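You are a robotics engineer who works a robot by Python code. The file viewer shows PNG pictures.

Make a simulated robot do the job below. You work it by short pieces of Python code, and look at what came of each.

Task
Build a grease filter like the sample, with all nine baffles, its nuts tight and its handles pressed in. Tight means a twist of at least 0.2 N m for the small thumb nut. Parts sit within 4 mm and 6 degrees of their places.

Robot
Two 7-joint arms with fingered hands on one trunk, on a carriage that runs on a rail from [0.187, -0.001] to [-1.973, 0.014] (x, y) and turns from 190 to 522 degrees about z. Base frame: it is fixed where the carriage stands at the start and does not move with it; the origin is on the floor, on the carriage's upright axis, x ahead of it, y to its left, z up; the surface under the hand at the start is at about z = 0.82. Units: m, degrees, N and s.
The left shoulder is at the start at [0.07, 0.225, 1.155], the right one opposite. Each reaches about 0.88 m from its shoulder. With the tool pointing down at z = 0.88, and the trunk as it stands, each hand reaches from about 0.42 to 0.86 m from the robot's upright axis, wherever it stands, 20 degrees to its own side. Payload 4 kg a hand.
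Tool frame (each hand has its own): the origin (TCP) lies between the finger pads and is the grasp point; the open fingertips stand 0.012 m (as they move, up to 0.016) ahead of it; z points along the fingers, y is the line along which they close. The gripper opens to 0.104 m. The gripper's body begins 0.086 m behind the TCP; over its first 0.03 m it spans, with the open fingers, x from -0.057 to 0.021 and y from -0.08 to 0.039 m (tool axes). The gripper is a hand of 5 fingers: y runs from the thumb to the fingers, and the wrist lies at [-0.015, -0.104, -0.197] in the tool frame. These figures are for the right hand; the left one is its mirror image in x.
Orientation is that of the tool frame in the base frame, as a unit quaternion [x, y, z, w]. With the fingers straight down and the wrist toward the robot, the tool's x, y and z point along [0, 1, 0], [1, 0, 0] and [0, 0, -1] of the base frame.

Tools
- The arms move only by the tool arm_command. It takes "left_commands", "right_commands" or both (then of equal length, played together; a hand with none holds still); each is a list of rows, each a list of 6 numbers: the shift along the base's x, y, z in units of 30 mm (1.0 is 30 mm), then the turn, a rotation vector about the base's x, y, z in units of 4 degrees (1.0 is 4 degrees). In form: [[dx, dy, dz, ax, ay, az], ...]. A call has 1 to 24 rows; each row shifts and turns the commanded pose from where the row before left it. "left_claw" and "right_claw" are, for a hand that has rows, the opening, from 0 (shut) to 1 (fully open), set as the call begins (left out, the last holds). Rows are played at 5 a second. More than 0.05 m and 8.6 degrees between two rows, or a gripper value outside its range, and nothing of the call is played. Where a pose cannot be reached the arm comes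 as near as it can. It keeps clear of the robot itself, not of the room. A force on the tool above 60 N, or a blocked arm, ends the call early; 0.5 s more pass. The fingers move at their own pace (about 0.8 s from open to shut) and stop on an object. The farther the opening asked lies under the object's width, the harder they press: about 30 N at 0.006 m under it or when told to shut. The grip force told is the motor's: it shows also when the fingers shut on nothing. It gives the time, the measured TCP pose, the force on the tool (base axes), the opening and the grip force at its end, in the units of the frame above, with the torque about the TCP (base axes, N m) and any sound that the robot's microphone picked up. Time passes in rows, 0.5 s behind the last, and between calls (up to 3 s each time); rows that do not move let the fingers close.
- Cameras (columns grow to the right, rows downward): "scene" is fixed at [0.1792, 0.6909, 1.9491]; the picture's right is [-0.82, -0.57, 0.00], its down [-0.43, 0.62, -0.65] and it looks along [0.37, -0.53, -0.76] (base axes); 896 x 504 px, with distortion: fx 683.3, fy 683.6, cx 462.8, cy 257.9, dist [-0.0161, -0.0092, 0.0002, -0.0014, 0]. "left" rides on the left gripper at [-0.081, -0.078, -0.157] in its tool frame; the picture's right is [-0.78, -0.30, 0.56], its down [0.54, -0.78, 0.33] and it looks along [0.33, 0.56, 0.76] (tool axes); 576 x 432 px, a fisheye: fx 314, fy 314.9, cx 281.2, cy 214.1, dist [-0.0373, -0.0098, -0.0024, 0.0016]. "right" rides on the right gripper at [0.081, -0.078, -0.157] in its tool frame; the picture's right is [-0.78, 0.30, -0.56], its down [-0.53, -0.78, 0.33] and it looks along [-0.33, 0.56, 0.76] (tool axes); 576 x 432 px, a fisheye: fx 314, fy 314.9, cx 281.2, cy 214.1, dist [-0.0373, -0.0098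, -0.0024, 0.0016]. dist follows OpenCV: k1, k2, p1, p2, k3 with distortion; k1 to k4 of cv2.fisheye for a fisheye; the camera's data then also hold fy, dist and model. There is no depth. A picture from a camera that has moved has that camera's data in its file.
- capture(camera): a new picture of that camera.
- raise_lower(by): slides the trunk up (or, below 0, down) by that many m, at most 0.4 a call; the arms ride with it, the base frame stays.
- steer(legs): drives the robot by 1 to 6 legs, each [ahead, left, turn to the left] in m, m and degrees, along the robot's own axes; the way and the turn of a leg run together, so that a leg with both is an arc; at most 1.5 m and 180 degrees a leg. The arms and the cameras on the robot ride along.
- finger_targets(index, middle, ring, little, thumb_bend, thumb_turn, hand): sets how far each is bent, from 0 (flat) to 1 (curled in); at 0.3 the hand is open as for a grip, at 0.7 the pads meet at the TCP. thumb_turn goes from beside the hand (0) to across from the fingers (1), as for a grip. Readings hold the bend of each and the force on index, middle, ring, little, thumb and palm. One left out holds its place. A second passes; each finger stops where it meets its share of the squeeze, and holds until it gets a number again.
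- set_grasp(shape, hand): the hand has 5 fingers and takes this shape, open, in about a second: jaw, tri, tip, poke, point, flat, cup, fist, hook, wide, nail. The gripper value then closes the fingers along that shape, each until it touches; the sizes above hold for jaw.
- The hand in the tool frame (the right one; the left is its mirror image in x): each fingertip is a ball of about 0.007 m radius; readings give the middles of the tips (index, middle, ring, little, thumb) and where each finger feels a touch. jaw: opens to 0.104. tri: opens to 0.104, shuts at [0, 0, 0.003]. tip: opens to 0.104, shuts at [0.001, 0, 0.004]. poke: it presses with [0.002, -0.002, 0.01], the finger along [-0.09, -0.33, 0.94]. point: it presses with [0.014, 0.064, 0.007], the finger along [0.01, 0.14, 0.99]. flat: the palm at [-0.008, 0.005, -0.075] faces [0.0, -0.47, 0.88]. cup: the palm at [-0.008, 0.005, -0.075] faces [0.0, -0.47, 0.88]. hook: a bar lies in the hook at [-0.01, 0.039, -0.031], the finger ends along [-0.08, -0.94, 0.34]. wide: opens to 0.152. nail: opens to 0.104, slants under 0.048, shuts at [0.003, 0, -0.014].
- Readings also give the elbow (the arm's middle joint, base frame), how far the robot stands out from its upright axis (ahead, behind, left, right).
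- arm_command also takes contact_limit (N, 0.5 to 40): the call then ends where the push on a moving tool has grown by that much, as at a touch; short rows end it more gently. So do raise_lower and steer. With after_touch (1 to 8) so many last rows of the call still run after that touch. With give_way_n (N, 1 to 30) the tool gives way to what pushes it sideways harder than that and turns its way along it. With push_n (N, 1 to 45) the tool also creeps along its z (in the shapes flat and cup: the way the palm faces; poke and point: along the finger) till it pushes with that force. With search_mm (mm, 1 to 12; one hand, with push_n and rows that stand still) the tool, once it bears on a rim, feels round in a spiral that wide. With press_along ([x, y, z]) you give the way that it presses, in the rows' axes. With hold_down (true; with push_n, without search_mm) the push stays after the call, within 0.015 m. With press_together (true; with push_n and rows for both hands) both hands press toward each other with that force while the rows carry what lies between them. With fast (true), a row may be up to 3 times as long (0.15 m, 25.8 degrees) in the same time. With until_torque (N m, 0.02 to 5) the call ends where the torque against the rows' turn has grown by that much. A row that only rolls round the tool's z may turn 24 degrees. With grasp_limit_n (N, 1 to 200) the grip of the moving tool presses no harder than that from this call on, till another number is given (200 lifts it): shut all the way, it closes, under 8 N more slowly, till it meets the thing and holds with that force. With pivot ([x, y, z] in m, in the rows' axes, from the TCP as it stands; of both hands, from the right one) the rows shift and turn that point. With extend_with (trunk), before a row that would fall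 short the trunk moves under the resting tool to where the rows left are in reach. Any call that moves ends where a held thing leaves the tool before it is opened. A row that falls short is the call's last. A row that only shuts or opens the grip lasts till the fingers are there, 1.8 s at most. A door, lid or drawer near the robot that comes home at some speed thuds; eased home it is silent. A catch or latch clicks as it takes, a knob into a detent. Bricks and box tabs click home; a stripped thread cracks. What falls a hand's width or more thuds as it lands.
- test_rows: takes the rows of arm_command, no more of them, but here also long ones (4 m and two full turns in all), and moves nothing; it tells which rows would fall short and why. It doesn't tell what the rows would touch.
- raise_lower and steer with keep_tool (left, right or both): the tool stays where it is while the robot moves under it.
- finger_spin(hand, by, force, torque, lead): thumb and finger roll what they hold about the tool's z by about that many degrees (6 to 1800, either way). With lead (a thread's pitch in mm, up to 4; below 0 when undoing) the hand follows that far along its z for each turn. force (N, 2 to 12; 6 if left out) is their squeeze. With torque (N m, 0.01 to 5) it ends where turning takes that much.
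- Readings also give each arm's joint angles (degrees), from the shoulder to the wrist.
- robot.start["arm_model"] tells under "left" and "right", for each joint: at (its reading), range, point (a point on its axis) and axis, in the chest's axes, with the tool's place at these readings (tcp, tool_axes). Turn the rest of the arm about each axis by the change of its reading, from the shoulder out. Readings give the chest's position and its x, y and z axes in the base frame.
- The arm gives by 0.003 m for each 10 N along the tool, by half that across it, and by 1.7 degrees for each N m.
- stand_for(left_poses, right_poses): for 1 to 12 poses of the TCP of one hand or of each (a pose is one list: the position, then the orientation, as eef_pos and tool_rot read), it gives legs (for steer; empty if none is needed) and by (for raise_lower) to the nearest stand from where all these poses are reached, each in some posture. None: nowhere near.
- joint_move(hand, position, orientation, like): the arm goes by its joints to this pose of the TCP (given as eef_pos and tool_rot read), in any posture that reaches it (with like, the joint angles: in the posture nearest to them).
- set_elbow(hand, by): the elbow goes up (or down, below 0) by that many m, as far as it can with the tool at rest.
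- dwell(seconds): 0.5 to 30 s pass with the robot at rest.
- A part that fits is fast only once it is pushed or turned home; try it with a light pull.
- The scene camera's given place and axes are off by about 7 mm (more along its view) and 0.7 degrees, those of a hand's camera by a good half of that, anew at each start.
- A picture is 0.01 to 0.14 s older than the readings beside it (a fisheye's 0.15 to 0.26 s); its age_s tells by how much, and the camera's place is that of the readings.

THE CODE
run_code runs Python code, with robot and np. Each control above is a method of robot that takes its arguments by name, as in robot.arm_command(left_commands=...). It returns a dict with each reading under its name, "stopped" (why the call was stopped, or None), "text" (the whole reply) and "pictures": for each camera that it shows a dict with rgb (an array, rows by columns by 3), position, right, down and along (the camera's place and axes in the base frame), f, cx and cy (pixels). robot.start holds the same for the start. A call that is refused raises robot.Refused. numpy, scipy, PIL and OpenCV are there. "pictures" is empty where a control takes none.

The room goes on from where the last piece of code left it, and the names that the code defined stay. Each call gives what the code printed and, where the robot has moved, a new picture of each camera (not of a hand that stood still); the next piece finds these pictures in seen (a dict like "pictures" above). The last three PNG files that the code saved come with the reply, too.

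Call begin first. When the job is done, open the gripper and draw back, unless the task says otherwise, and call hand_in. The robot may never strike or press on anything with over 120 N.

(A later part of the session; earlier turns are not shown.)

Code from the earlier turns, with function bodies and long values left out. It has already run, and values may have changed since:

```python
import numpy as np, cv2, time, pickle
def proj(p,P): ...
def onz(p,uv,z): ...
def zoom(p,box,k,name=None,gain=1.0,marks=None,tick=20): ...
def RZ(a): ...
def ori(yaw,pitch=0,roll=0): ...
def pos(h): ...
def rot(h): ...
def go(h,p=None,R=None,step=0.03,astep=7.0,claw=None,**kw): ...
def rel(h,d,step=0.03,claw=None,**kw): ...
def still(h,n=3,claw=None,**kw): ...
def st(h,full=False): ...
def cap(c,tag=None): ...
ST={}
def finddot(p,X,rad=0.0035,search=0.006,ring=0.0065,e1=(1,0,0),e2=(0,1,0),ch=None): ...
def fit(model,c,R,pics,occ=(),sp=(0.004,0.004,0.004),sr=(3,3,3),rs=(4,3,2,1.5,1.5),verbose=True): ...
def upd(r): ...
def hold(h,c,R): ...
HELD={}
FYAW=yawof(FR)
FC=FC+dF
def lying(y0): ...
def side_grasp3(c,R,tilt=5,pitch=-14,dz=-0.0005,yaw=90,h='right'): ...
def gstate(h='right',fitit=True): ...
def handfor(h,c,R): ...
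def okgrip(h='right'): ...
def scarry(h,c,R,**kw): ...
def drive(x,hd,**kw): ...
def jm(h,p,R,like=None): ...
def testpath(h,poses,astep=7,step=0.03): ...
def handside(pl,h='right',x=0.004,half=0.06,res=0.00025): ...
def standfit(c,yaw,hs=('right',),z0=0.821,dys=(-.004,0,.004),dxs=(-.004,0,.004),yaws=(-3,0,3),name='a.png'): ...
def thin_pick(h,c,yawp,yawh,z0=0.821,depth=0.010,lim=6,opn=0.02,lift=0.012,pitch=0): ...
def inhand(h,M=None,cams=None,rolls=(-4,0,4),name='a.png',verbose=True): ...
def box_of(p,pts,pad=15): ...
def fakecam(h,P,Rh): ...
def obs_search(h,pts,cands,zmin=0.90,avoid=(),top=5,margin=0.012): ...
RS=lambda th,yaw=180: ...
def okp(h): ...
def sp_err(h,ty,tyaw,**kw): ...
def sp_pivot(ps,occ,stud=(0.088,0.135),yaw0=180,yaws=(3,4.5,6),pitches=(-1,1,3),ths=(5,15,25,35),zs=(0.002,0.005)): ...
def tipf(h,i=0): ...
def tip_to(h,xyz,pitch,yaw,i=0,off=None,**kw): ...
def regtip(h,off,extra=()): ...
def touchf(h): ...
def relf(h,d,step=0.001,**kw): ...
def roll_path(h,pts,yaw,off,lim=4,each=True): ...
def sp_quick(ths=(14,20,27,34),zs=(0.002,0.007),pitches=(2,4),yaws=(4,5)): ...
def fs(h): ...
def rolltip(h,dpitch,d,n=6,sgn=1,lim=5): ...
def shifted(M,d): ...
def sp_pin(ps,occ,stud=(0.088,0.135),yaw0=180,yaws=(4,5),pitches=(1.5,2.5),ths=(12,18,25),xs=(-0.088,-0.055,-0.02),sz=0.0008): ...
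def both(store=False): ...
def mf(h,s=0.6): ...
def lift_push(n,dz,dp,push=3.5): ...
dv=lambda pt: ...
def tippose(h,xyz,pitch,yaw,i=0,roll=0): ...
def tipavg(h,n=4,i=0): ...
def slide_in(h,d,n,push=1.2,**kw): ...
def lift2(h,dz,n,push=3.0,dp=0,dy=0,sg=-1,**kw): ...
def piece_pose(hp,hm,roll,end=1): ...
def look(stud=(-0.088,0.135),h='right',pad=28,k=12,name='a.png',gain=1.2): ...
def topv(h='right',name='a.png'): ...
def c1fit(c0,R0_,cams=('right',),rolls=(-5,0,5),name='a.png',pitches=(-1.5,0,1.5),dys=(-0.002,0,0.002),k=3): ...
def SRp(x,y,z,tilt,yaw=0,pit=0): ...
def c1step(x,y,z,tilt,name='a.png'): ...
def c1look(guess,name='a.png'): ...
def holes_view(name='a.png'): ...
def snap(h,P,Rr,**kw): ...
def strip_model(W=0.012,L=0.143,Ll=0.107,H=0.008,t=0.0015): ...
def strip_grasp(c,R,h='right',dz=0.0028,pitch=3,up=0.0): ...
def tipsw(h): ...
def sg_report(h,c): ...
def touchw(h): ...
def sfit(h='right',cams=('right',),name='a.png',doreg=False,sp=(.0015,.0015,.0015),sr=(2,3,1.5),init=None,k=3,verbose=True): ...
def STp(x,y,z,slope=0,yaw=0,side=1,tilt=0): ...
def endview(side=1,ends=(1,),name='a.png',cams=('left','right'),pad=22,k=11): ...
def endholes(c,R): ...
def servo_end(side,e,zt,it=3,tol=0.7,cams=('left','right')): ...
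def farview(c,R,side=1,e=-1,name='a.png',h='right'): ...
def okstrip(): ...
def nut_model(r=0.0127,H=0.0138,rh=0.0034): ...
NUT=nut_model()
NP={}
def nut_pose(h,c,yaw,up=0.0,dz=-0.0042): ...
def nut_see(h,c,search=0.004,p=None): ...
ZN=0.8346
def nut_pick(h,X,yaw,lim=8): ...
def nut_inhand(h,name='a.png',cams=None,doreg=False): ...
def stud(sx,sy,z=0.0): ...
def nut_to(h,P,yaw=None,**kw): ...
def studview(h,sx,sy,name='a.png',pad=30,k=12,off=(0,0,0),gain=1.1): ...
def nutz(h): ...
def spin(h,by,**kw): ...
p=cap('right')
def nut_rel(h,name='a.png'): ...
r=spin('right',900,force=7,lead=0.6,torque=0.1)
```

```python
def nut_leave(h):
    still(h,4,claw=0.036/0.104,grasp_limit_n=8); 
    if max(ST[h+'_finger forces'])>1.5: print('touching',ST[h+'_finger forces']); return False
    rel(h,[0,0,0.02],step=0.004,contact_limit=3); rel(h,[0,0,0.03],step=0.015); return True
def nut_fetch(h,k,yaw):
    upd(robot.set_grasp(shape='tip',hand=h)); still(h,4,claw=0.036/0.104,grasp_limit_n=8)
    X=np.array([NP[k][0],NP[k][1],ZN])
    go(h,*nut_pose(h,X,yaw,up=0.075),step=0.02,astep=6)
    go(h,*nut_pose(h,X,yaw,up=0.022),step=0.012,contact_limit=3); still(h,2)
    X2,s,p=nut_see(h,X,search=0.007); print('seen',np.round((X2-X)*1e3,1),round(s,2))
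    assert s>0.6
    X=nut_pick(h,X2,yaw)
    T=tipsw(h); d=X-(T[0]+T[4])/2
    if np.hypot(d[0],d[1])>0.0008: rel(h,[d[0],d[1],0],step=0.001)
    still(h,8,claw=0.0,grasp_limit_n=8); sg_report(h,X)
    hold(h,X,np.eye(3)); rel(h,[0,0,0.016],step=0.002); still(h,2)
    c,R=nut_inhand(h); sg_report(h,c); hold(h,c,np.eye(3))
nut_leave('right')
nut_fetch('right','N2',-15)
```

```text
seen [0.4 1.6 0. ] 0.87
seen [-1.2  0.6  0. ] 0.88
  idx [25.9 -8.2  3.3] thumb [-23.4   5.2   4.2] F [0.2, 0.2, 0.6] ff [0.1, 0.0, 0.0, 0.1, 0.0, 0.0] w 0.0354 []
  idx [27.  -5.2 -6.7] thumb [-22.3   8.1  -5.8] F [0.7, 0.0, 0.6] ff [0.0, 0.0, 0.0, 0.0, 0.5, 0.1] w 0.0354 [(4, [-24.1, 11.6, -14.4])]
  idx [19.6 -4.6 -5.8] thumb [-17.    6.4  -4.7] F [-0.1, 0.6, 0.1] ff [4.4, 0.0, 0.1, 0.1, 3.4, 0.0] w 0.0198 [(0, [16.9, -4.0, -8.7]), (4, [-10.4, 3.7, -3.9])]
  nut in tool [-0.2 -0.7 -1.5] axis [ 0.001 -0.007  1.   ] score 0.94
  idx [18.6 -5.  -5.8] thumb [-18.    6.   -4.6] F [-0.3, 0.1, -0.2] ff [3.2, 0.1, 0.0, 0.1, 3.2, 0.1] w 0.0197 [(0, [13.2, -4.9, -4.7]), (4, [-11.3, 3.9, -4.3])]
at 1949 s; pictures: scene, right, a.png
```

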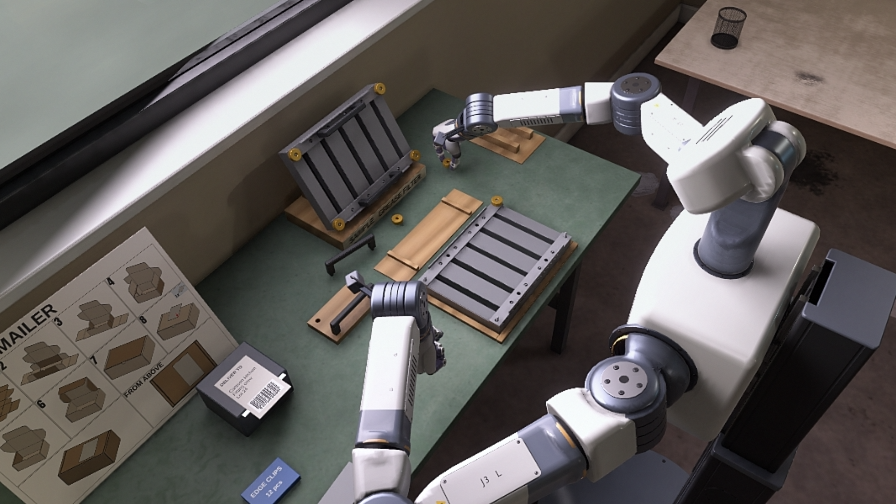

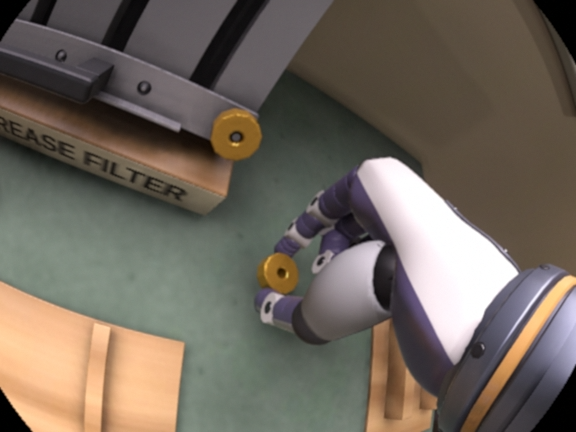

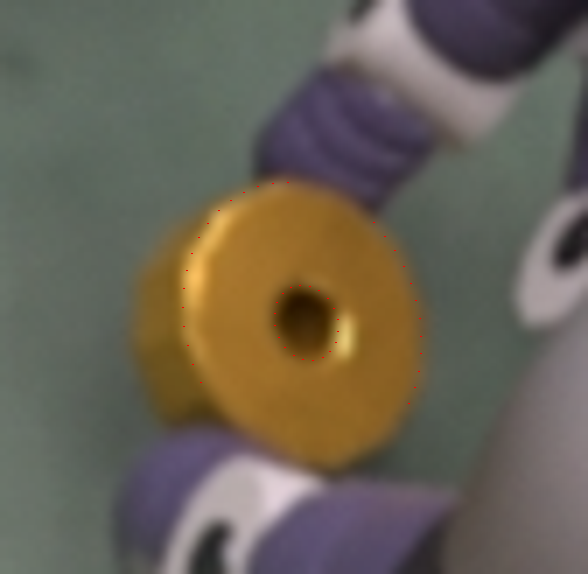

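```python
still('right',5,claw=0.0,grasp_limit_n=9); st('right')
c,R=nut_inhand('right',name=None); hold('right',c,np.eye(3))
rel('right',[-0.02,0,0.06],step=0.015)
print(testpath('right',[(stud(-1,-1,0.06),ori(10,0)),(stud(-1,-1,0.016),ori(10,0)),(stud(-1,-1,0.016),ori(-35,0))])[:200])
nut_to('right',stud(-1,-1,0.06),10,step=0.015,astep=4)
nut_to('right',stud(-1,-1,0.043),10,step=0.006); still('right',2); st('right',True)
c,R=nut_inhand('right',name=None); hold('right',c,np.eye(3))
p,im=studview('right',-1,-1)
```

```text
right pos [ 0.9214 -0.3115  0.8467] ypr [-15.    0.2  -0.3] F [-0.6, -0.1, -0.4] T [0.03, 0.0, 0.01] w 0.0213 gf 4.1 ff [3.6, 0.1, 0.0, 0.0, 3.8, 0.1]
  nut in tool [-0.2 -0.8 -1.5] axis [-0.005  0.005  1.   ] score 0.91
right hand would fall short: row 8 (row 8: joint 4 at its end (1 is at the shoulder); short by 0.016 m and 1.0 degrees; the last pose is in reach with the trunk moved by 0.05 m; with extend_with the r
right pos [ 0.5821 -0.2554  0.9192] ypr [ 9.1 -0.3  0.2] F [0.4, -0.3, -0.9] T [-0.02, 0.0, 0.03] w 0.0218 gf 4.0 ff [3.3, 0.1, 0.0, 0.1, 3.3, 0.0]
   j [84.7, 81.9, -95.6, 143.8, 48.7, -64.2, 62.5] elbow [0.3188, -0.5622, 1.1503] chest [0.1812, -0.001, 1.16] 
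   tips [[-0.0002, 0.0186, 0.0044], [-0.0077, -0.0029, -0.0543], [-0.0246, -0.0058, -0.0622], [-0.0368, -0.0071, -0.068], [0.0, -0.0178, 0.003]] [0.61, 0.98, 1.0, 1.0, 0.62, 1.0]
  nut in tool [-1.2 -0.4 -1.5] axis [ 0.028 -0.014  1.   ] score 1.00
at 1958 s; pictures: scene, right, a.png
```

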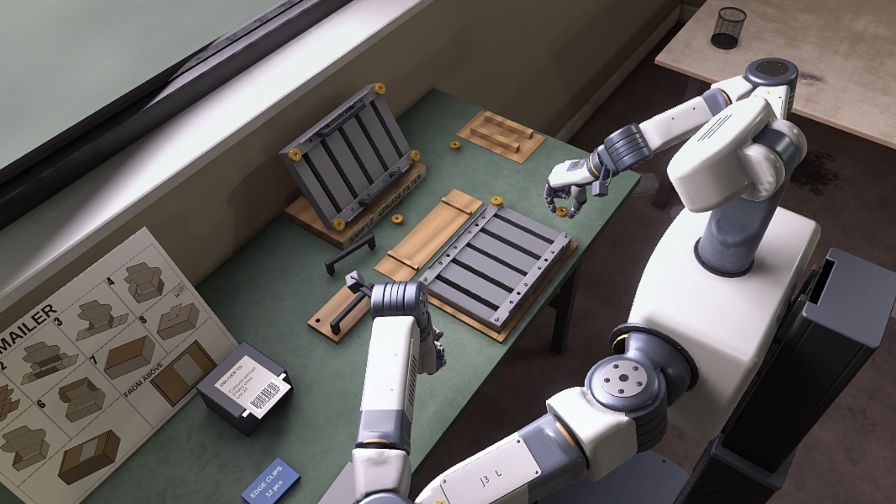

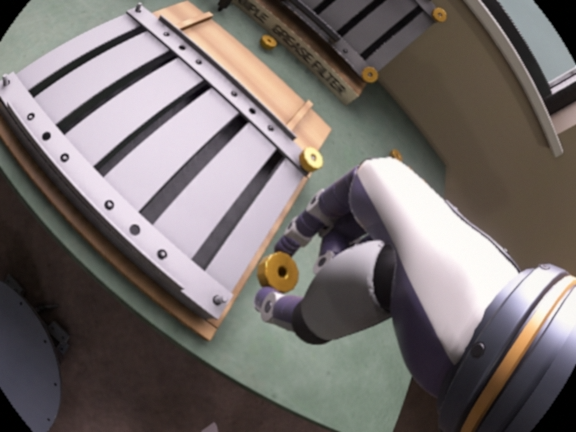

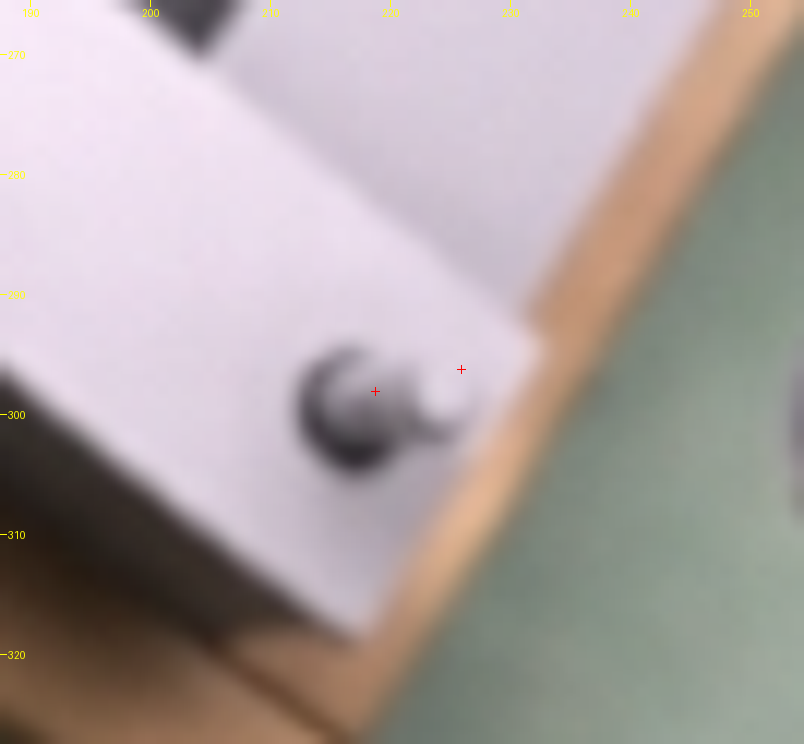

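```python
r=upd(robot.raise_lower(by=0.10,keep_tool='right')); print(r['stopped'],ST['chest position']); st('right',True)
print(testpath('right',[(stud(-1,-1,0.055),ori(15,0)),(stud(-1,-1,0.016),ori(15,0)),(stud(-1,-1,0.016),ori(-25,0))])[:200])
nut_to('right',stud(-1,-1,0.043),15,step=0.006,astep=3); nut_to('right',stud(-1,-1,0.043),15,step=0.006); still('right',2); st('right',True)
c,R=nut_inhand('right',name=None); hold('right',c,np.eye(3)); print(nutz('right'))
p,im=studview('right',-1,-1)
```

```text
None [0.1798, -0.001, 1.2612]
right pos [ 0.5816 -0.2538  0.9185] ypr [ 9.1 -0.3  0.2] F [0.0, -0.4, -0.6] T [0.0, 0.02, 0.01] w 0.0218 gf 3.9 ff [3.2, 0.0, 0.0, 0.1, 3.4, 0.0]
   j [72.3, 76.7, -105.3, 137.1, 25.3, -55.5, 73.6] elbow [0.3423, -0.5536, 1.2271] chest [0.1798, -0.001, 1.2612] 
   tips [[-0.0002, 0.0186, 0.0044], [-0.0077, -0.0029, -0.0543], [-0.0246, -0.0058, -0.0622], [-0.0368, -0.0071, -0.068], [0.0, -0.0178, 0.003]] [0.61, 0.98, 1.0, 1.0, 0.62, 1.0]
every row is in reach
right fingertips at the last pose, as now bent (base frame): [[0.583, -0.259, 0.862], [0.56, -0.258, 0.921], [0.551, -0.273, 0.928], [0.544, -0.283, 0.934], [0.55, -0.244, 0.864]
right pos [ 0.5659 -0.2494  0.9074] ypr [14.7  0.4  0.2] F [-0.2, 0.5, 0.4] T [-0.02, 0.0, 0.02] w 0.0218 gf 3.8 ff [3.2, 0.1, 0.0, 0.1, 3.4, 0.0]
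   j [69.6, 78.4, -106.7, 137.7, 21.1, -50.4, 70.7] elbow [0.3317, -0.553, 1.2258] chest [0.1797, -0.001, 1.2612] 
   tips [[-0.0002, 0.0186, 0.0044], [-0.0077, -0.0029, -0.0543], [-0.0246, -0.0058, -0.0622], [-0.0368, -0.0071, -0.068], [0.0, -0.0178, 0.003]] [0.61, 0.98, 1.0, 1.0, 0.62, 1.0]
  nut in tool [-2.4  0.2 -1.6] axis [ 0.009 -0.017  1.   ] score 0.93
[ -87.3 -136.1   44.5]
at 1962 s; pictures: scene, right, left, a.png
```

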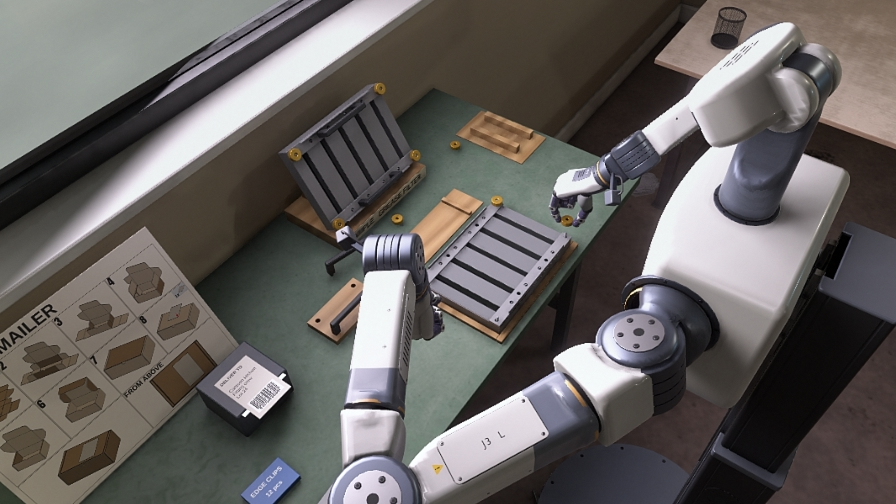

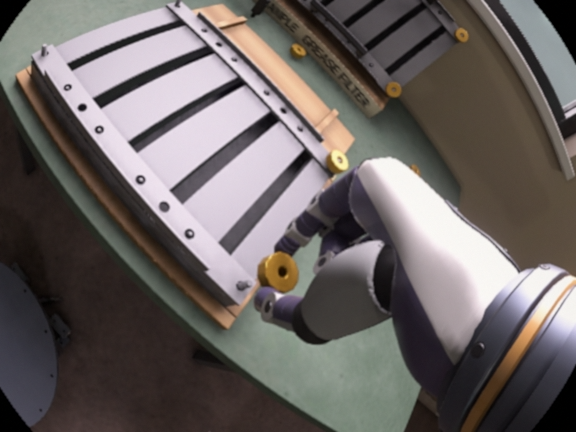

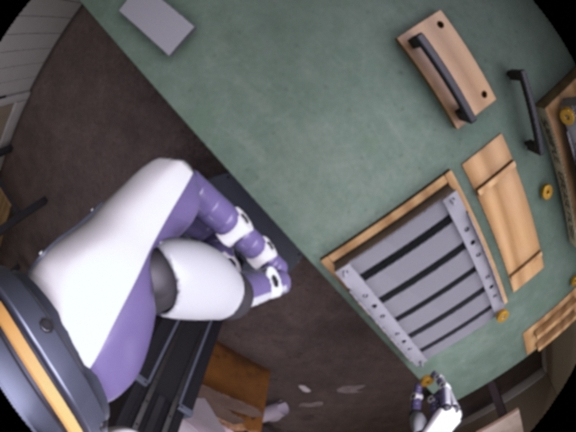

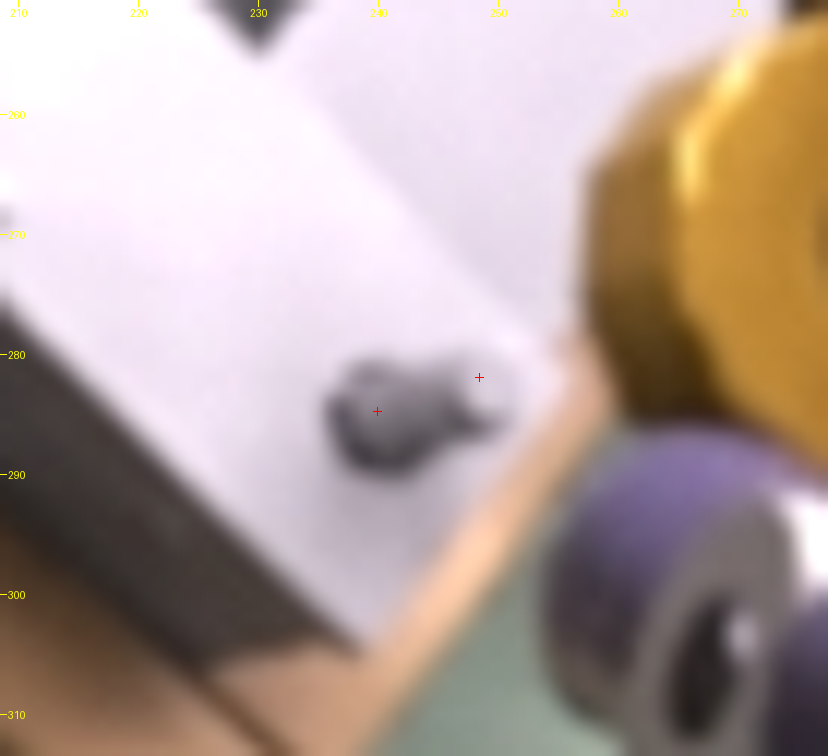

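```python
def nut_down(h,S0,fz=2.0,zmin=6.5):
    nut_to(h,S0+[0,0,0.024],step=0.005); still(h,1)
    c,R=nut_inhand(h,name=None); hold(h,c,np.eye(3))
    nut_to(h,S0+[0,0,0.0205],step=0.001)
    for i in range(18):
        r=relf(h,[0,0,-1.0],step=0.0005); f=mf(h,0.5); z=nutz(h); print(z,np.round(f,1))
        if f[2]>fz or z[2]<zmin: break
        if np.hypot(f[0],f[1])>0.7: relf(h,[0.5*f[0],0.5*f[1],0],step=0.001)
    c,R=nut_inhand(h); hold(h,c,np.eye(3)); print(nutz(h)); st(h)
S=onz(p,(249,283),FC[2]+0.018); d=S-stud(-1,-1,0.018); print(np.round(d*1e3,1))
nut_down('right',stud(-1,-1)+0.6*d)
```

```text
[-0.3 -0.8  0. ]
  nut in tool [-0.2  0.4 -1.4] axis [ 0.014 -0.009  1.   ] score 0.98
[ -87.8 -134.1   18.4] [ 0.   0.3 -1. ]
[ -87.  -134.3   18. ] [ 0.   0.1 -0.8]
[ -87.7 -133.2   17.9] [-0.2  0.1 -0.7]
[ -88.3 -132.8   14.5] [-0.4 -0.5  0.5]
[ -87.4 -134.    15.4] [-0.5  0.  -0.2]
[ -87.9 -133.9   13.2] [-0.1 -0.1 -0.1]
[ -87.9 -133.8   13.2] [-0.3 -0.1 -0.1]
[ -87.1 -133.1   13.4] [-0.1  0.5 -0.4]
[ -88.4 -132.8   10.5] [-0.4 -0.2 -0.4]
[ -88.1 -134.3   10.5] [-0.  -0.5 -0.2]
[ -89.6 -132.9    9.1] [-0.2 -0.2 -0.1]
[ -86.9 -133.3    8.9] [-0.6 -0.2  0.3]
[ -86.8 -133.1    8.7] [-0.9  0.4  0.3]
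[ -89.2 -133.3    7.2] [-0.6 -0.2  4.2]
  nut in tool [-2.2  0.7 -1.6] axis [-0.009  0.024  1.   ] score 0.97
[ -88.4 -135.1    7.4]
right pos [ 0.5643 -0.2488  0.8703] ypr [14.8  0.5  0.1] F [-0.3, -0.2, 4.8] T [0.0, 0.0, -0.04] w 0.0198 gf 9.1 ff [8.0, 0.0, 0.1, 0.1, 8.6, 0.0]
at 1982 s; pictures: scene, right, a.png
```

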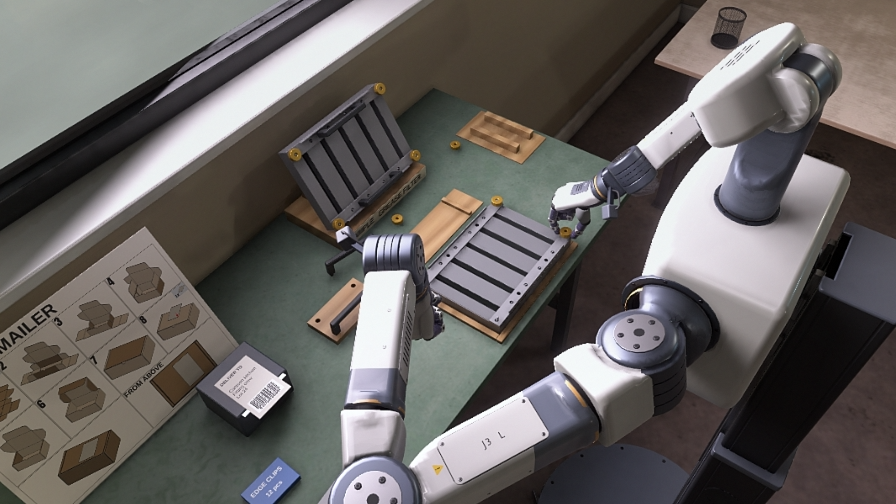

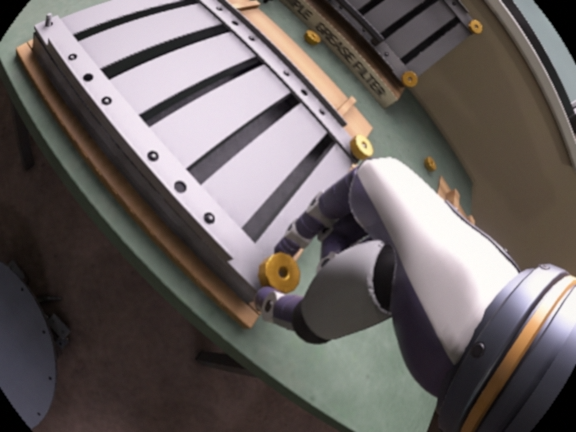

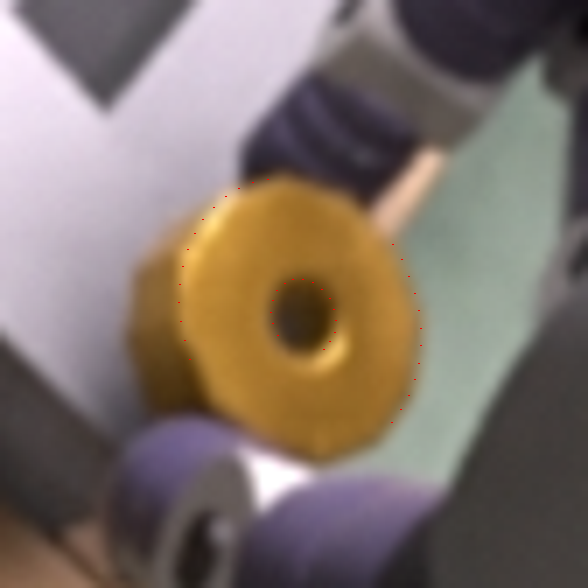

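```python
def nut_run(h):
    d=rot(h)@np.array([HELD[h][0][0]+0.0003,HELD[h][0][1]+0.0005,0])*0.7
    rel(h,[d[0],d[1],0.0003],step=0.0006)
    for k in range(3):
        r=spin(h,(900,540,540)[k],force=7,lead=(1.0,0.7,0.3)[k],torque=0.1); print(r['fingers rolled'],r['strokes']); st(h)
        nut_rel(h)
        if r['stopped']: break
    return r
r=nut_run('right')
```

```text
stopped: None
903.0 23
right pos [ 0.566  -0.2512  0.8661] ypr [14.7  0.3  0.2] F [-0.9, 0.6, 0.4] T [0.03, 0.02, -0.01] w 0.0226 gf 0.0 ff [0.1, 0.1, 0.0, 0.0, 0.0, 0.0]
  nut in tool [ 0.5  0.2 -3.2] frame top [ -87.9 -135.    19.1] axis [0.016 0.013 1.   ] hole px [281.5 270.8]
  TXT: stopped: the twist at the wrist rose to the torque asked for
  stopped: the twist at the wrist rose to the torque asked for
270.0 8
right pos [ 0.5676 -0.2486  0.8636] ypr [-18.1   0.8   0.4] F [-0.3, -1.0, -0.5] T [-0.01, -0.03, -0.01] w 0.0317 gf 0.0 ff [0.2, 0.1, 0.0, 0.0, 0.1, 0.0]
  nut in tool [-2.3 -0.3 -4.9] frame top [ -87.4 -135.1   18.2] axis [0.01  0.014 1.   ] hole px [285.8 273.7]
at 2060 s; pictures: scene, right, a.png
```

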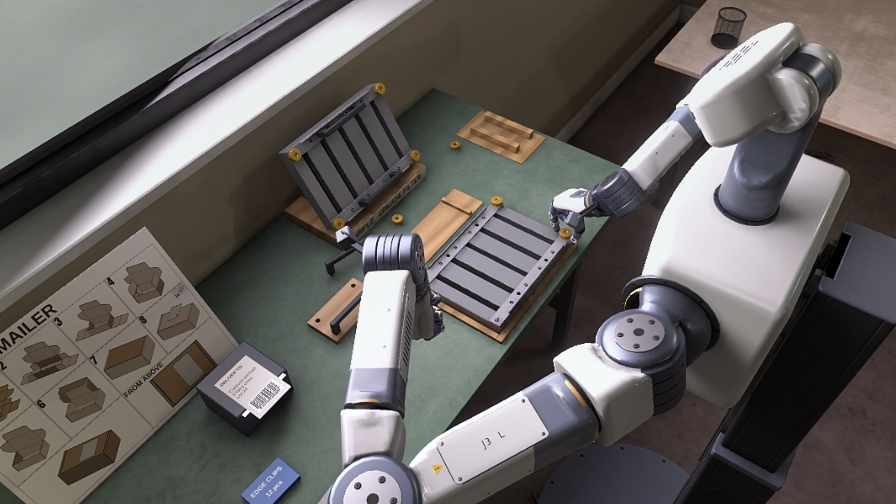

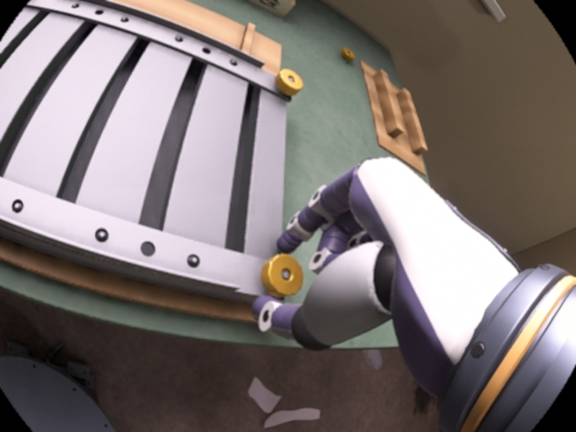

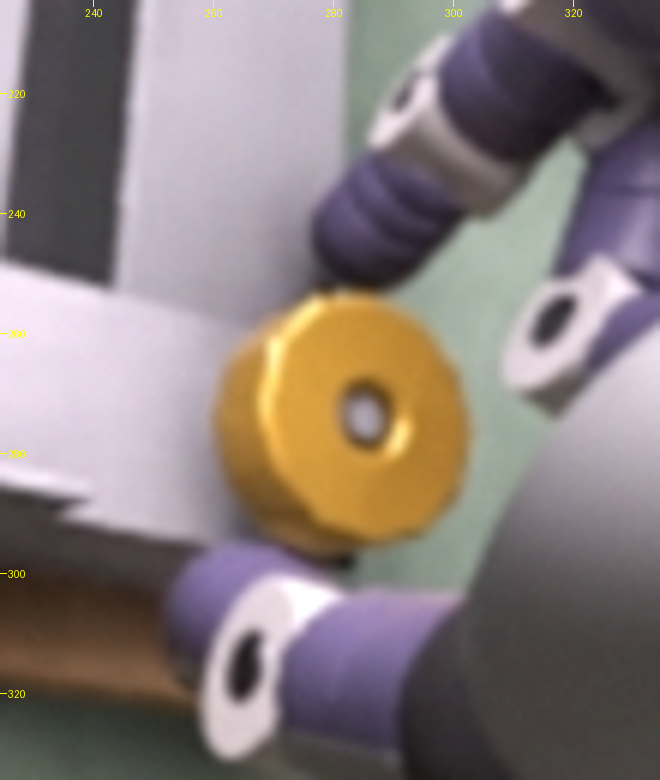

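```python
nut_leave('right')
go('left',[0.58,0.30,1.05],ori(80,-52),step=0.02)
print(testpath('right',[(stud(-1,1,0.06),ori(20,0)),(stud(-1,1,0.016),ori(20,0)),(stud(-1,1,0.016),ori(-20,0))])[:220])
t=testpath('right',[([0.80,-0.35,0.92],ori(0,0)),([0.952,-0.388,0.90],ori(0,0)),([0.952,-0.388,0.833],ori(0,0))]); print(t[:220])
if 'every row' in t:
    go('right',[0.80,-0.35,0.92],ori(0,0),step=0.02,astep=6)
    nut_fetch('right','N3',0)
```

```text
every row is in reach
right fingertips at the last pose, as now bent (base frame): [[0.59, 0.012, 0.864], [0.56, 0.014, 0.915], [0.552, -0.001, 0.923], [0.547, -0.012, 0.93], [0.542, 0.028, 0.865]]
every row is in reach
right fingertips at the last pose, as now bent (base frame): [[0.977, -0.388, 0.83], [0.948, -0.396, 0.881], [0.945, -0.413, 0.889], [0.944, -0.425, 0.896], [0.926, -0.389, 0.831]]
seen [ 0.6 -0.6  0. ] 0.92
seen [0.4 0.2 0. ] 0.89
  idx [25.4  0.6  3.7] thumb [-26.1   1.2   4.1] F [0.1, -0.4, -1.2] ff [0.0, 0.1, 0.0, 0.0, 0.1, 0.0] w 0.0373 []
  STOP: stopped in row 9 (right hand): the force on the tool changed by as much as was asked; the commanded pose now lies on the row's line, as far along as the tool got
  idx [22.7  0.3 -6.8] thumb [-28.8   1.3  -6.4] F [0.2, -0.4, -0.1] ff [0.0, 0.0, 0.0, 0.0, 0.0, 0.1] w 0.0373 []
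  idx [13.1  2.7 -7.1] thumb [-19.    1.6  -6.3] F [1.1, 0.7, 3.0] ff [9.0, 0.0, 0.0, 0.0, 6.5, 0.0] w 0.0191 [(0, [11.9, 1.5, -9.5]), (4, [-12.9, 0.7, -6.5])]
  nut in tool [-3.5  1.6 -3.4] axis [ 0.009 -0.018  1.   ] score 0.39
  idx [16.   2.9 -7.5] thumb [-17.9   3.9  -7. ] F [-0.1, 0.3, -0.9] ff [2.9, 0.1, 0.1, 0.1, 3.1, 0.1] w 0.0184 [(0, [11.2, 1.5, -7.7]), (4, [-12.6, 1.3, -6.9])]
at 2088 s; pictures: scene, right, left, a.png
```

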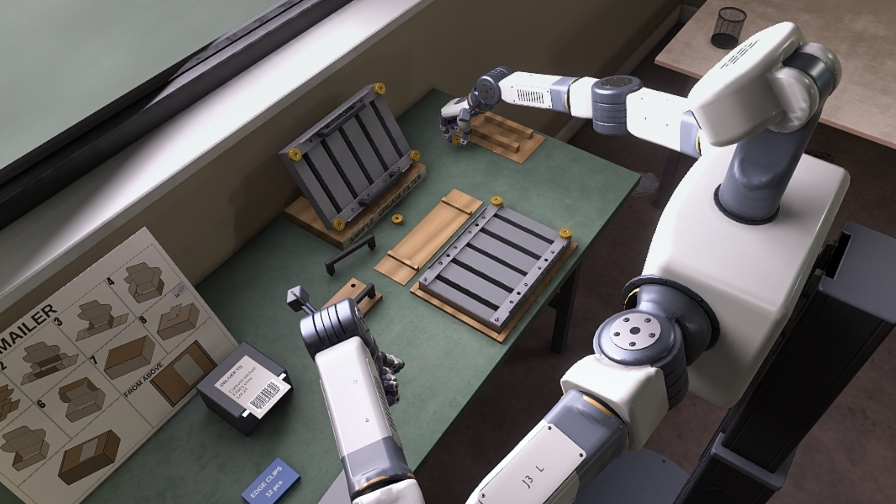

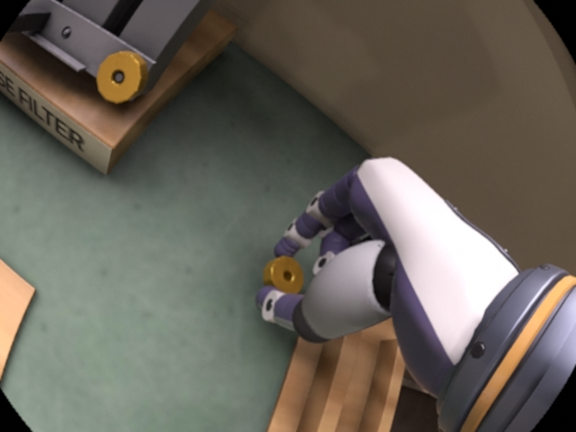

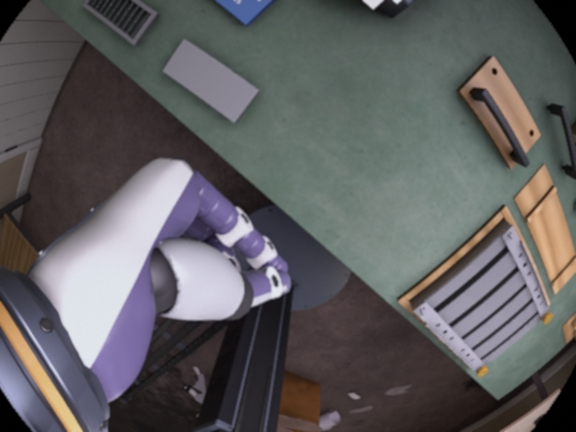

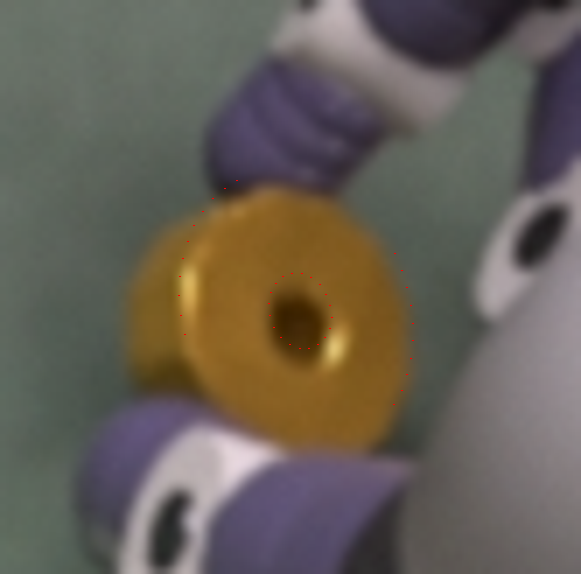

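```python
r=rel('right',[0,0,-0.017],step=0.0012,contact_limit=1.2); print(mf('right',0.5))
still('right',5,claw=0.036/0.104); rel('right',[0,0,0.004],step=0.002); still('right',2)
X,s,p=nut_see('right',np.array([0.952,-0.391,ZN]),search=0.007); print(X,s); sg_report('right',X)
def nut_centre(h,X,yaw,dz=-0.0045):
    for i in range(3):
        r=go(h,*nut_pose(h,X,yaw,dz=dz),step=0.001,contact_limit=1.5); still(h,2)
        X,s,p=nut_see(h,X); sg_report(h,X)
        T=tipsw(h); d=rot(h).T@(X-(T[0]+T[4])/2)
        if abs(d[0])<0.0007 and abs(d[1])<0.0015: break
    return X
X=nut_centre('right',X,0)
still('right',8,claw=0.0,grasp_limit_n=7); sg_report('right',X)
hold('right',X,np.eye(3)); rel('right',[0,0,0.012],step=0.002); still('right',2)
c,R=nut_inhand('right'); sg_report('right',c); hold('right',c,np.eye(3))
```

```text
STOP: stopped in row 15 (right hand): the force on the tool changed by as much as was asked; the commanded pose now lies on the row's line, as far along as the tool got
[-0.01  0.03 -0.21]
[ 0.9496 -0.3928  0.8346] 0.8352923393249512
  idx [25.6  4.6 -1.4] thumb [-25.1   5.1   0. ] F [-1.1, -0.1, 1.0] ff [0.0, 0.0, 0.1, 0.0, 0.0, 0.0] w 0.0364 []
  idx [24.1  0.1 -6.9] thumb [-26.6   0.6  -5.1] F [0.5, -0.2, -0.1] ff [0.0, 0.1, 0.1, 0.1, 0.0, 0.0] w 0.0364 []
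  idx [17.3  0.1 -7.2] thumb [-19.7   0.   -5.2] F [-1.0, 0.2, -0.2] ff [2.9, 0.0, 0.0, 0.1, 3.0, 0.0] w 0.0198 [(0, [12.7, -0.6, -7.2]), (4, [-13.2, -0.5, -4.8])]
  nut in tool [-1.8 -3.  -1.9] axis [ 0.019 -0.026  0.999] score 0.89
  idx [21.   1.4 -7. ] thumb [-16.    0.8  -5.2] F [0.3, 0.0, 0.0] ff [2.8, 0.0, 0.0, 0.0, 2.7, 0.0] w 0.0198 [(0, [15.8, 0.7, -6.4]), (4, [-10.2, 0.3, -4.5])]
at 2103 s; pictures: scene, right, a.png
```

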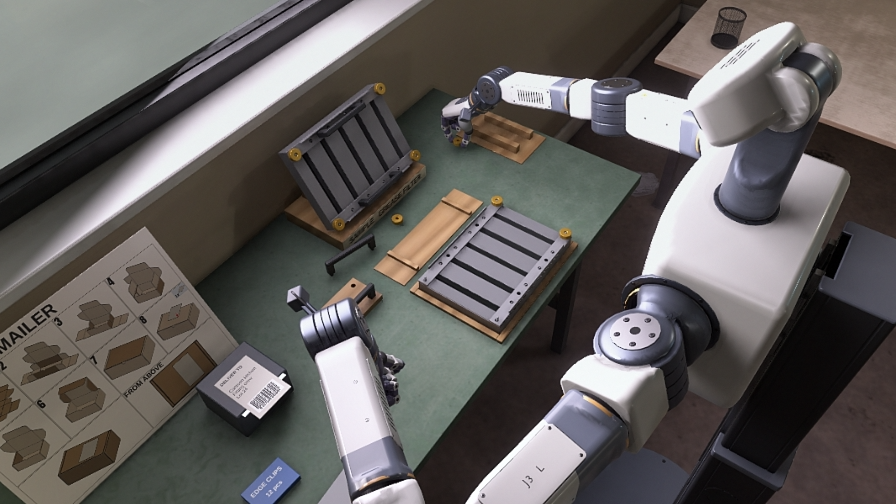

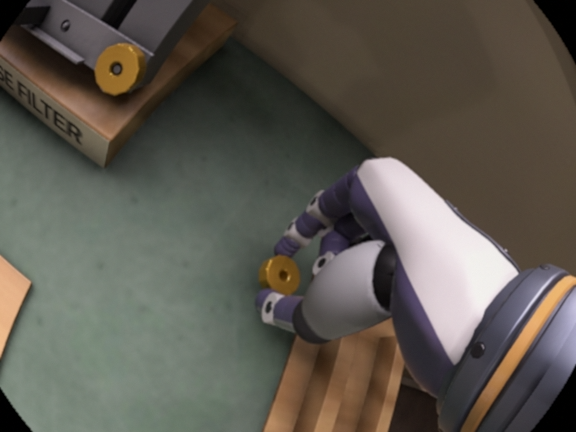

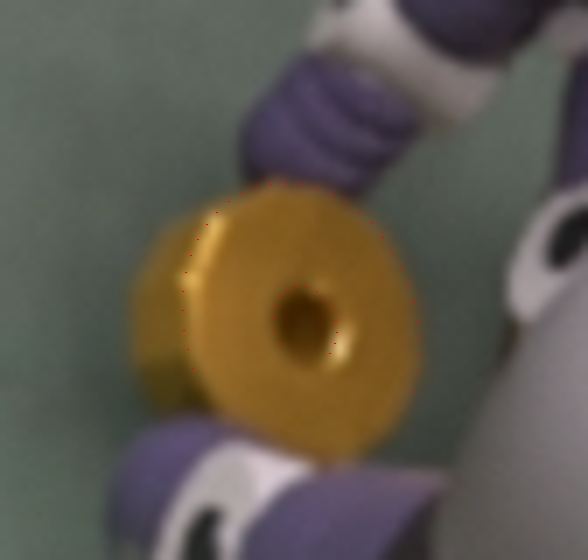

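```python
def nut_px(h):
    """in-hand place of the nut from a picture, free of the arm's reading noise"""
    out=[]
    for i in range(4):
        p=cap(h); p['mask']=False
        c0=pos(h)+rot(h)@np.array([-0.001,-0.001,-0.002])
        uv,s,Q=finddot(p,c0,rad=0.003,search=0.005,ring=0.007)
        X=onz(p,uv,(pos(h)+rot(h)@np.array([0,0,-0.0022]))[2]); out.append(rot(h).T@(X-pos(h))); still(h,1)
    print('  px',np.round(uv,1),np.round(np.array(out)*1e3,1).tolist()); return np.mean(out,0)
HELD['right']=(nut_px('right'),np.eye(3))
rel('right',[-0.02,0,0.065],step=0.015)
go('right',[0.72,-0.15,0.93],ori(10,0),step=0.02)
nut_to('right',stud(-1,1,0.06),20,step=0.02,astep=4)
nut_to('right',stud(-1,1,0.043),20,step=0.006); still('right',2); st('right',True)
HELD['right']=(nut_px('right'),np.eye(3)); print(nutz('right'))
p,im=studview('right',-1,1)
```

```text
px [282.3 274.4] [[-1.1, -3.1, -2.2], [-1.3, -3.1, -2.2], [-1.1, -3.1, -2.2], [-1.1, -3.1, -2.2]]
right pos [0.5707 0.0215 0.9056] ypr [20.2 -0.3  0.2] F [0.2, 0.3, -0.2] T [-0.03, -0.01, -0.02] w 0.0201 gf 2.8 ff [2.9, 0.0, 0.0, 0.0, 3.0, 0.0]
   j [56.9, 24.1, -91.4, 125.0, 20.6, -87.7, 78.8] elbow [0.517, -0.3473, 1.0879] chest [0.1799, -0.0012, 1.2611] 
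   tips [[0.0002, 0.0171, 0.0037], [-0.0084, -0.0038, -0.0536], [-0.0246, -0.006, -0.061], [-0.036, -0.0073, -0.0668], [-0.0002, -0.0182, 0.0027]] [0.61, 0.97, 0.99, 1.0, 0.62, 1.0]
  px [283.5 274.5] [[-2.5, -1.3, -2.2], [-2.5, -1.3, -2.2], [-2.5, -1.3, -2.2], [-2.5, -1.3, -2.2]]
[-85.4 134.3  43.3]
at 2115 s; pictures: scene, right, a.png
```

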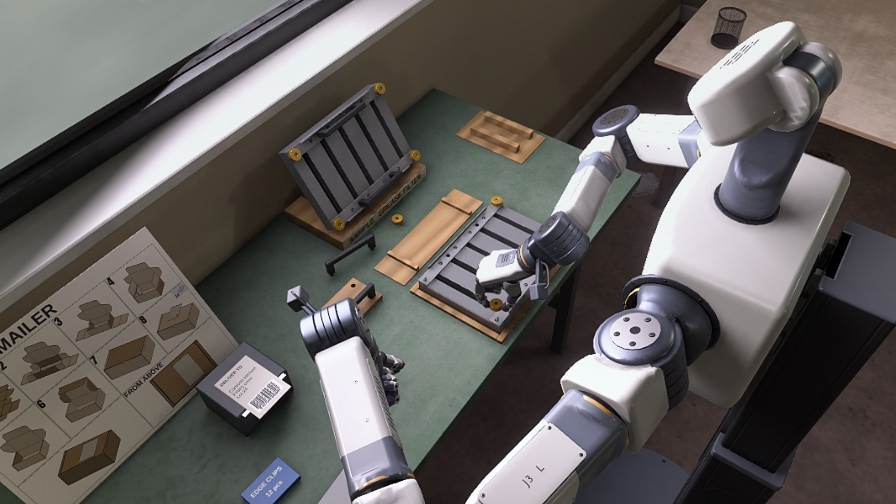

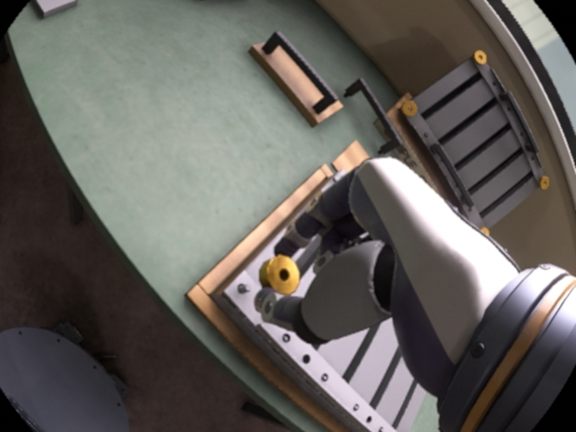

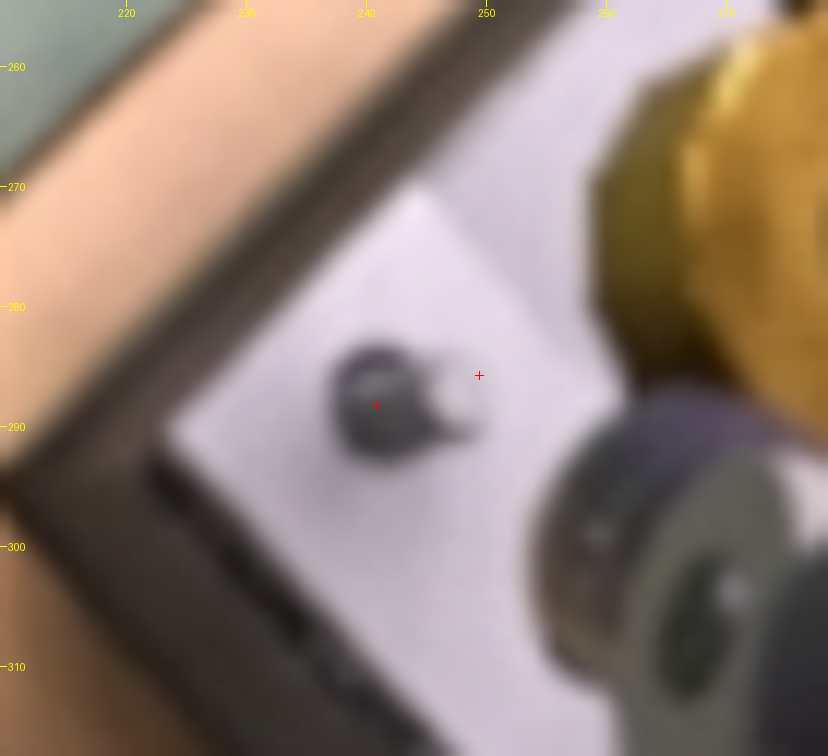

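```python
S=onz(p,(247.8,287.3),FC[2]+0.018); d=S-stud(-1,1,0.018); print(d*1000)
st('right')
out=nut_down('right',stud(-1,1)+0.6*d)
print(out if not isinstance(out,dict) else out.get('stopped'))
st('right',True)
```

```text
[-1.79197244  0.13469253  0.        ]
right pos [0.5707 0.0214 0.9056] ypr [20.2 -0.3  0.2] F [0.2, -0.4, 0.1] T [0.0, 0.02, -0.01] w 0.0201 gf 3.0 ff [3.0, 0.0, 0.1, 0.1, 3.0, 0.1]
  nut in tool [-1.8 -0.1 -2.2] axis [-0.011  0.001 -1.   ] score 0.76
[-89.6 136.4  19.3] [ 0.1  0.2 -0.7]
[-88.8 136.   19. ] [-0.2 -0.1 -0.3]
[-88.7 134.1  18.1] [ 0.7  0.5 -0.2]
[-89.  134.8  17.6] [0.7 0.4 0.9]
[-89.  135.2  15.3] [ 0.7  0.6 -0.1]
[-87.8 135.1  14.1] [-0.3  0.5 -0.2]
[-87.8 135.1  14.1] [ 0.2 -0.2 -0.2]
[-88.  134.4  13.7] [ 0.8  0.5 -0.4]
[-87.8 135.4  11.9] [-0.2  0.3 -0.6]
[-87.7 135.4  11.9] [-1.2  0.8 -0.4]
[-88.7 137.3  10.3] [-0.  -0.   1.4]
[-88.3 135.7   9.7] [-0.4  0.4  1.8]
[-87.7 138.2   8.7] [0.  1.2 2.3]
  nut in tool [-3.4 -1.1 -2.2] axis [ 0.021 -0.025  0.999] score 0.71
[-88.1 136.4   8.6]
right pos [0.5676 0.0243 0.8709] ypr [20.2 -0.2  0.1] F [-0.2, 0.1, 1.4] T [0.03, 0.0, 0.01] w 0.019 gf 7.1 ff [7.1, 0.0, 0.0, 0.1, 7.1, 0.1]
None
right pos [0.5676 0.0243 0.8709] ypr [20.2 -0.2  0.1] F [-0.2, 0.1, 1.4] T [0.03, 0.0, 0.01] w 0.019 gf 7.1 ff [7.1, 0.0, 0.0, 0.1, 7.1, 0.1]
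   j [54.0, 24.0, -94.6, 121.8, 15.9, -84.2, 79.9] elbow [0.5098, -0.3452, 1.0723] chest [0.1797, -0.0015, 1.2613] 
   tips [[0.0004, 0.0157, 0.0043], [-0.0089, -0.0027, -0.0568], [-0.0254, -0.0051, -0.0642], [-0.037, -0.0063, -0.0682], [0.0002, -0.017, 0.0035]] [0.62, 1.0, 1.0, 1.0, 0.62, 1.0]
at 2135 s; pictures: scene, right, a.png
```

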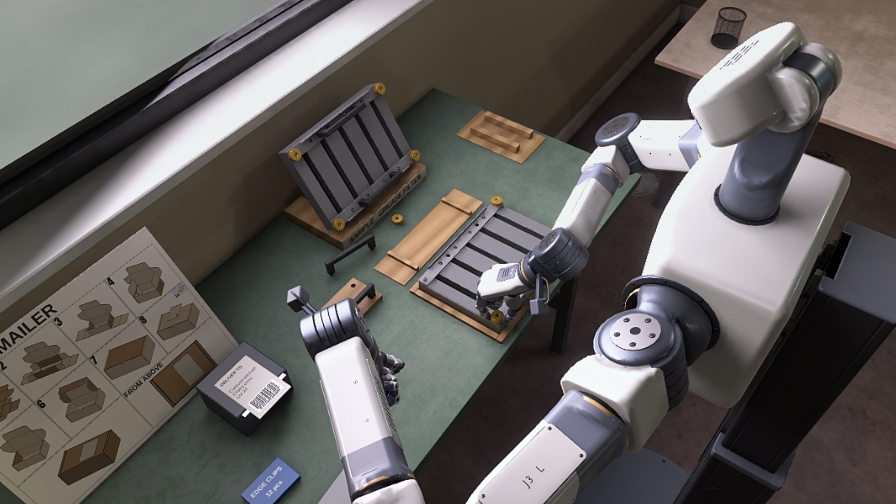

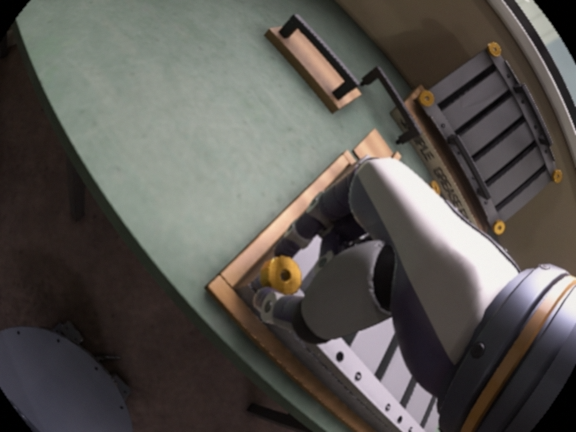

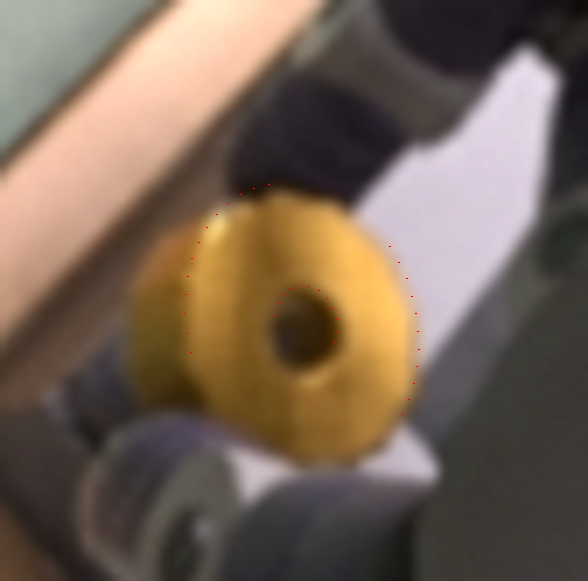

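```python
out=nut_run('right')
st('right',True)
```

```text
stopped: None
901.0 21
right pos [0.5675 0.0216 0.8677] ypr [20.2 -0.2  0.1] F [-0.7, -0.4, 1.3] T [0.05, 0.02, 0.04] w 0.0266 gf 0.1 ff [0.0, 0.0, 0.1, 0.1, 0.0, 0.1]
  nut in tool [-1.1 -1.  -2.7] frame top [-88.9 135.9  20.1] axis [ 0.04  -0.014  0.999] hole px [281.4 272.5]
  TXT: stopped: the twist at the wrist rose to the torque asked for
  stopped: the twist at the wrist rose to the torque asked for
301.0 9
right pos [0.5685 0.0218 0.8658] ypr [43.7 -0.4  0.3] F [0.3, 0.2, 0.7] T [0.0, -0.01, 0.01] w 0.028 gf 0.1 ff [0.1, 0.1, 0.1, 0.0, 0.0, 0.0]
  nut in tool [-1.1 -2.3 -2.4] frame top [-88.3 135.1  18. ] axis [ 0.032 -0.005  0.999] hole px [282.3 274.2]
right pos [0.5685 0.0218 0.8658] ypr [43.7 -0.4  0.3] F [0.3, 0.2, 0.7] T [0.0, -0.01, 0.01] w 0.028 gf 0.1 ff [0.1, 0.1, 0.1, 0.0, 0.0, 0.0]
   j [56.4, 30.5, -94.4, 121.0, 24.2, -64.2, 56.8] elbow [0.5033, -0.38, 1.0903] chest [0.1814, -0.001, 1.2613] 
   tips [[0.0008, 0.0209, 0.0037], [-0.0074, -0.0044, -0.0485], [-0.0247, -0.0065, -0.0558], [-0.0361, -0.0084, -0.0616], [0.0007, -0.0217, 0.0027]] [0.58, 0.93, 0.95, 0.96, 0.59, 1.0]
at 2218 s; pictures: scene, right, a.png
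```

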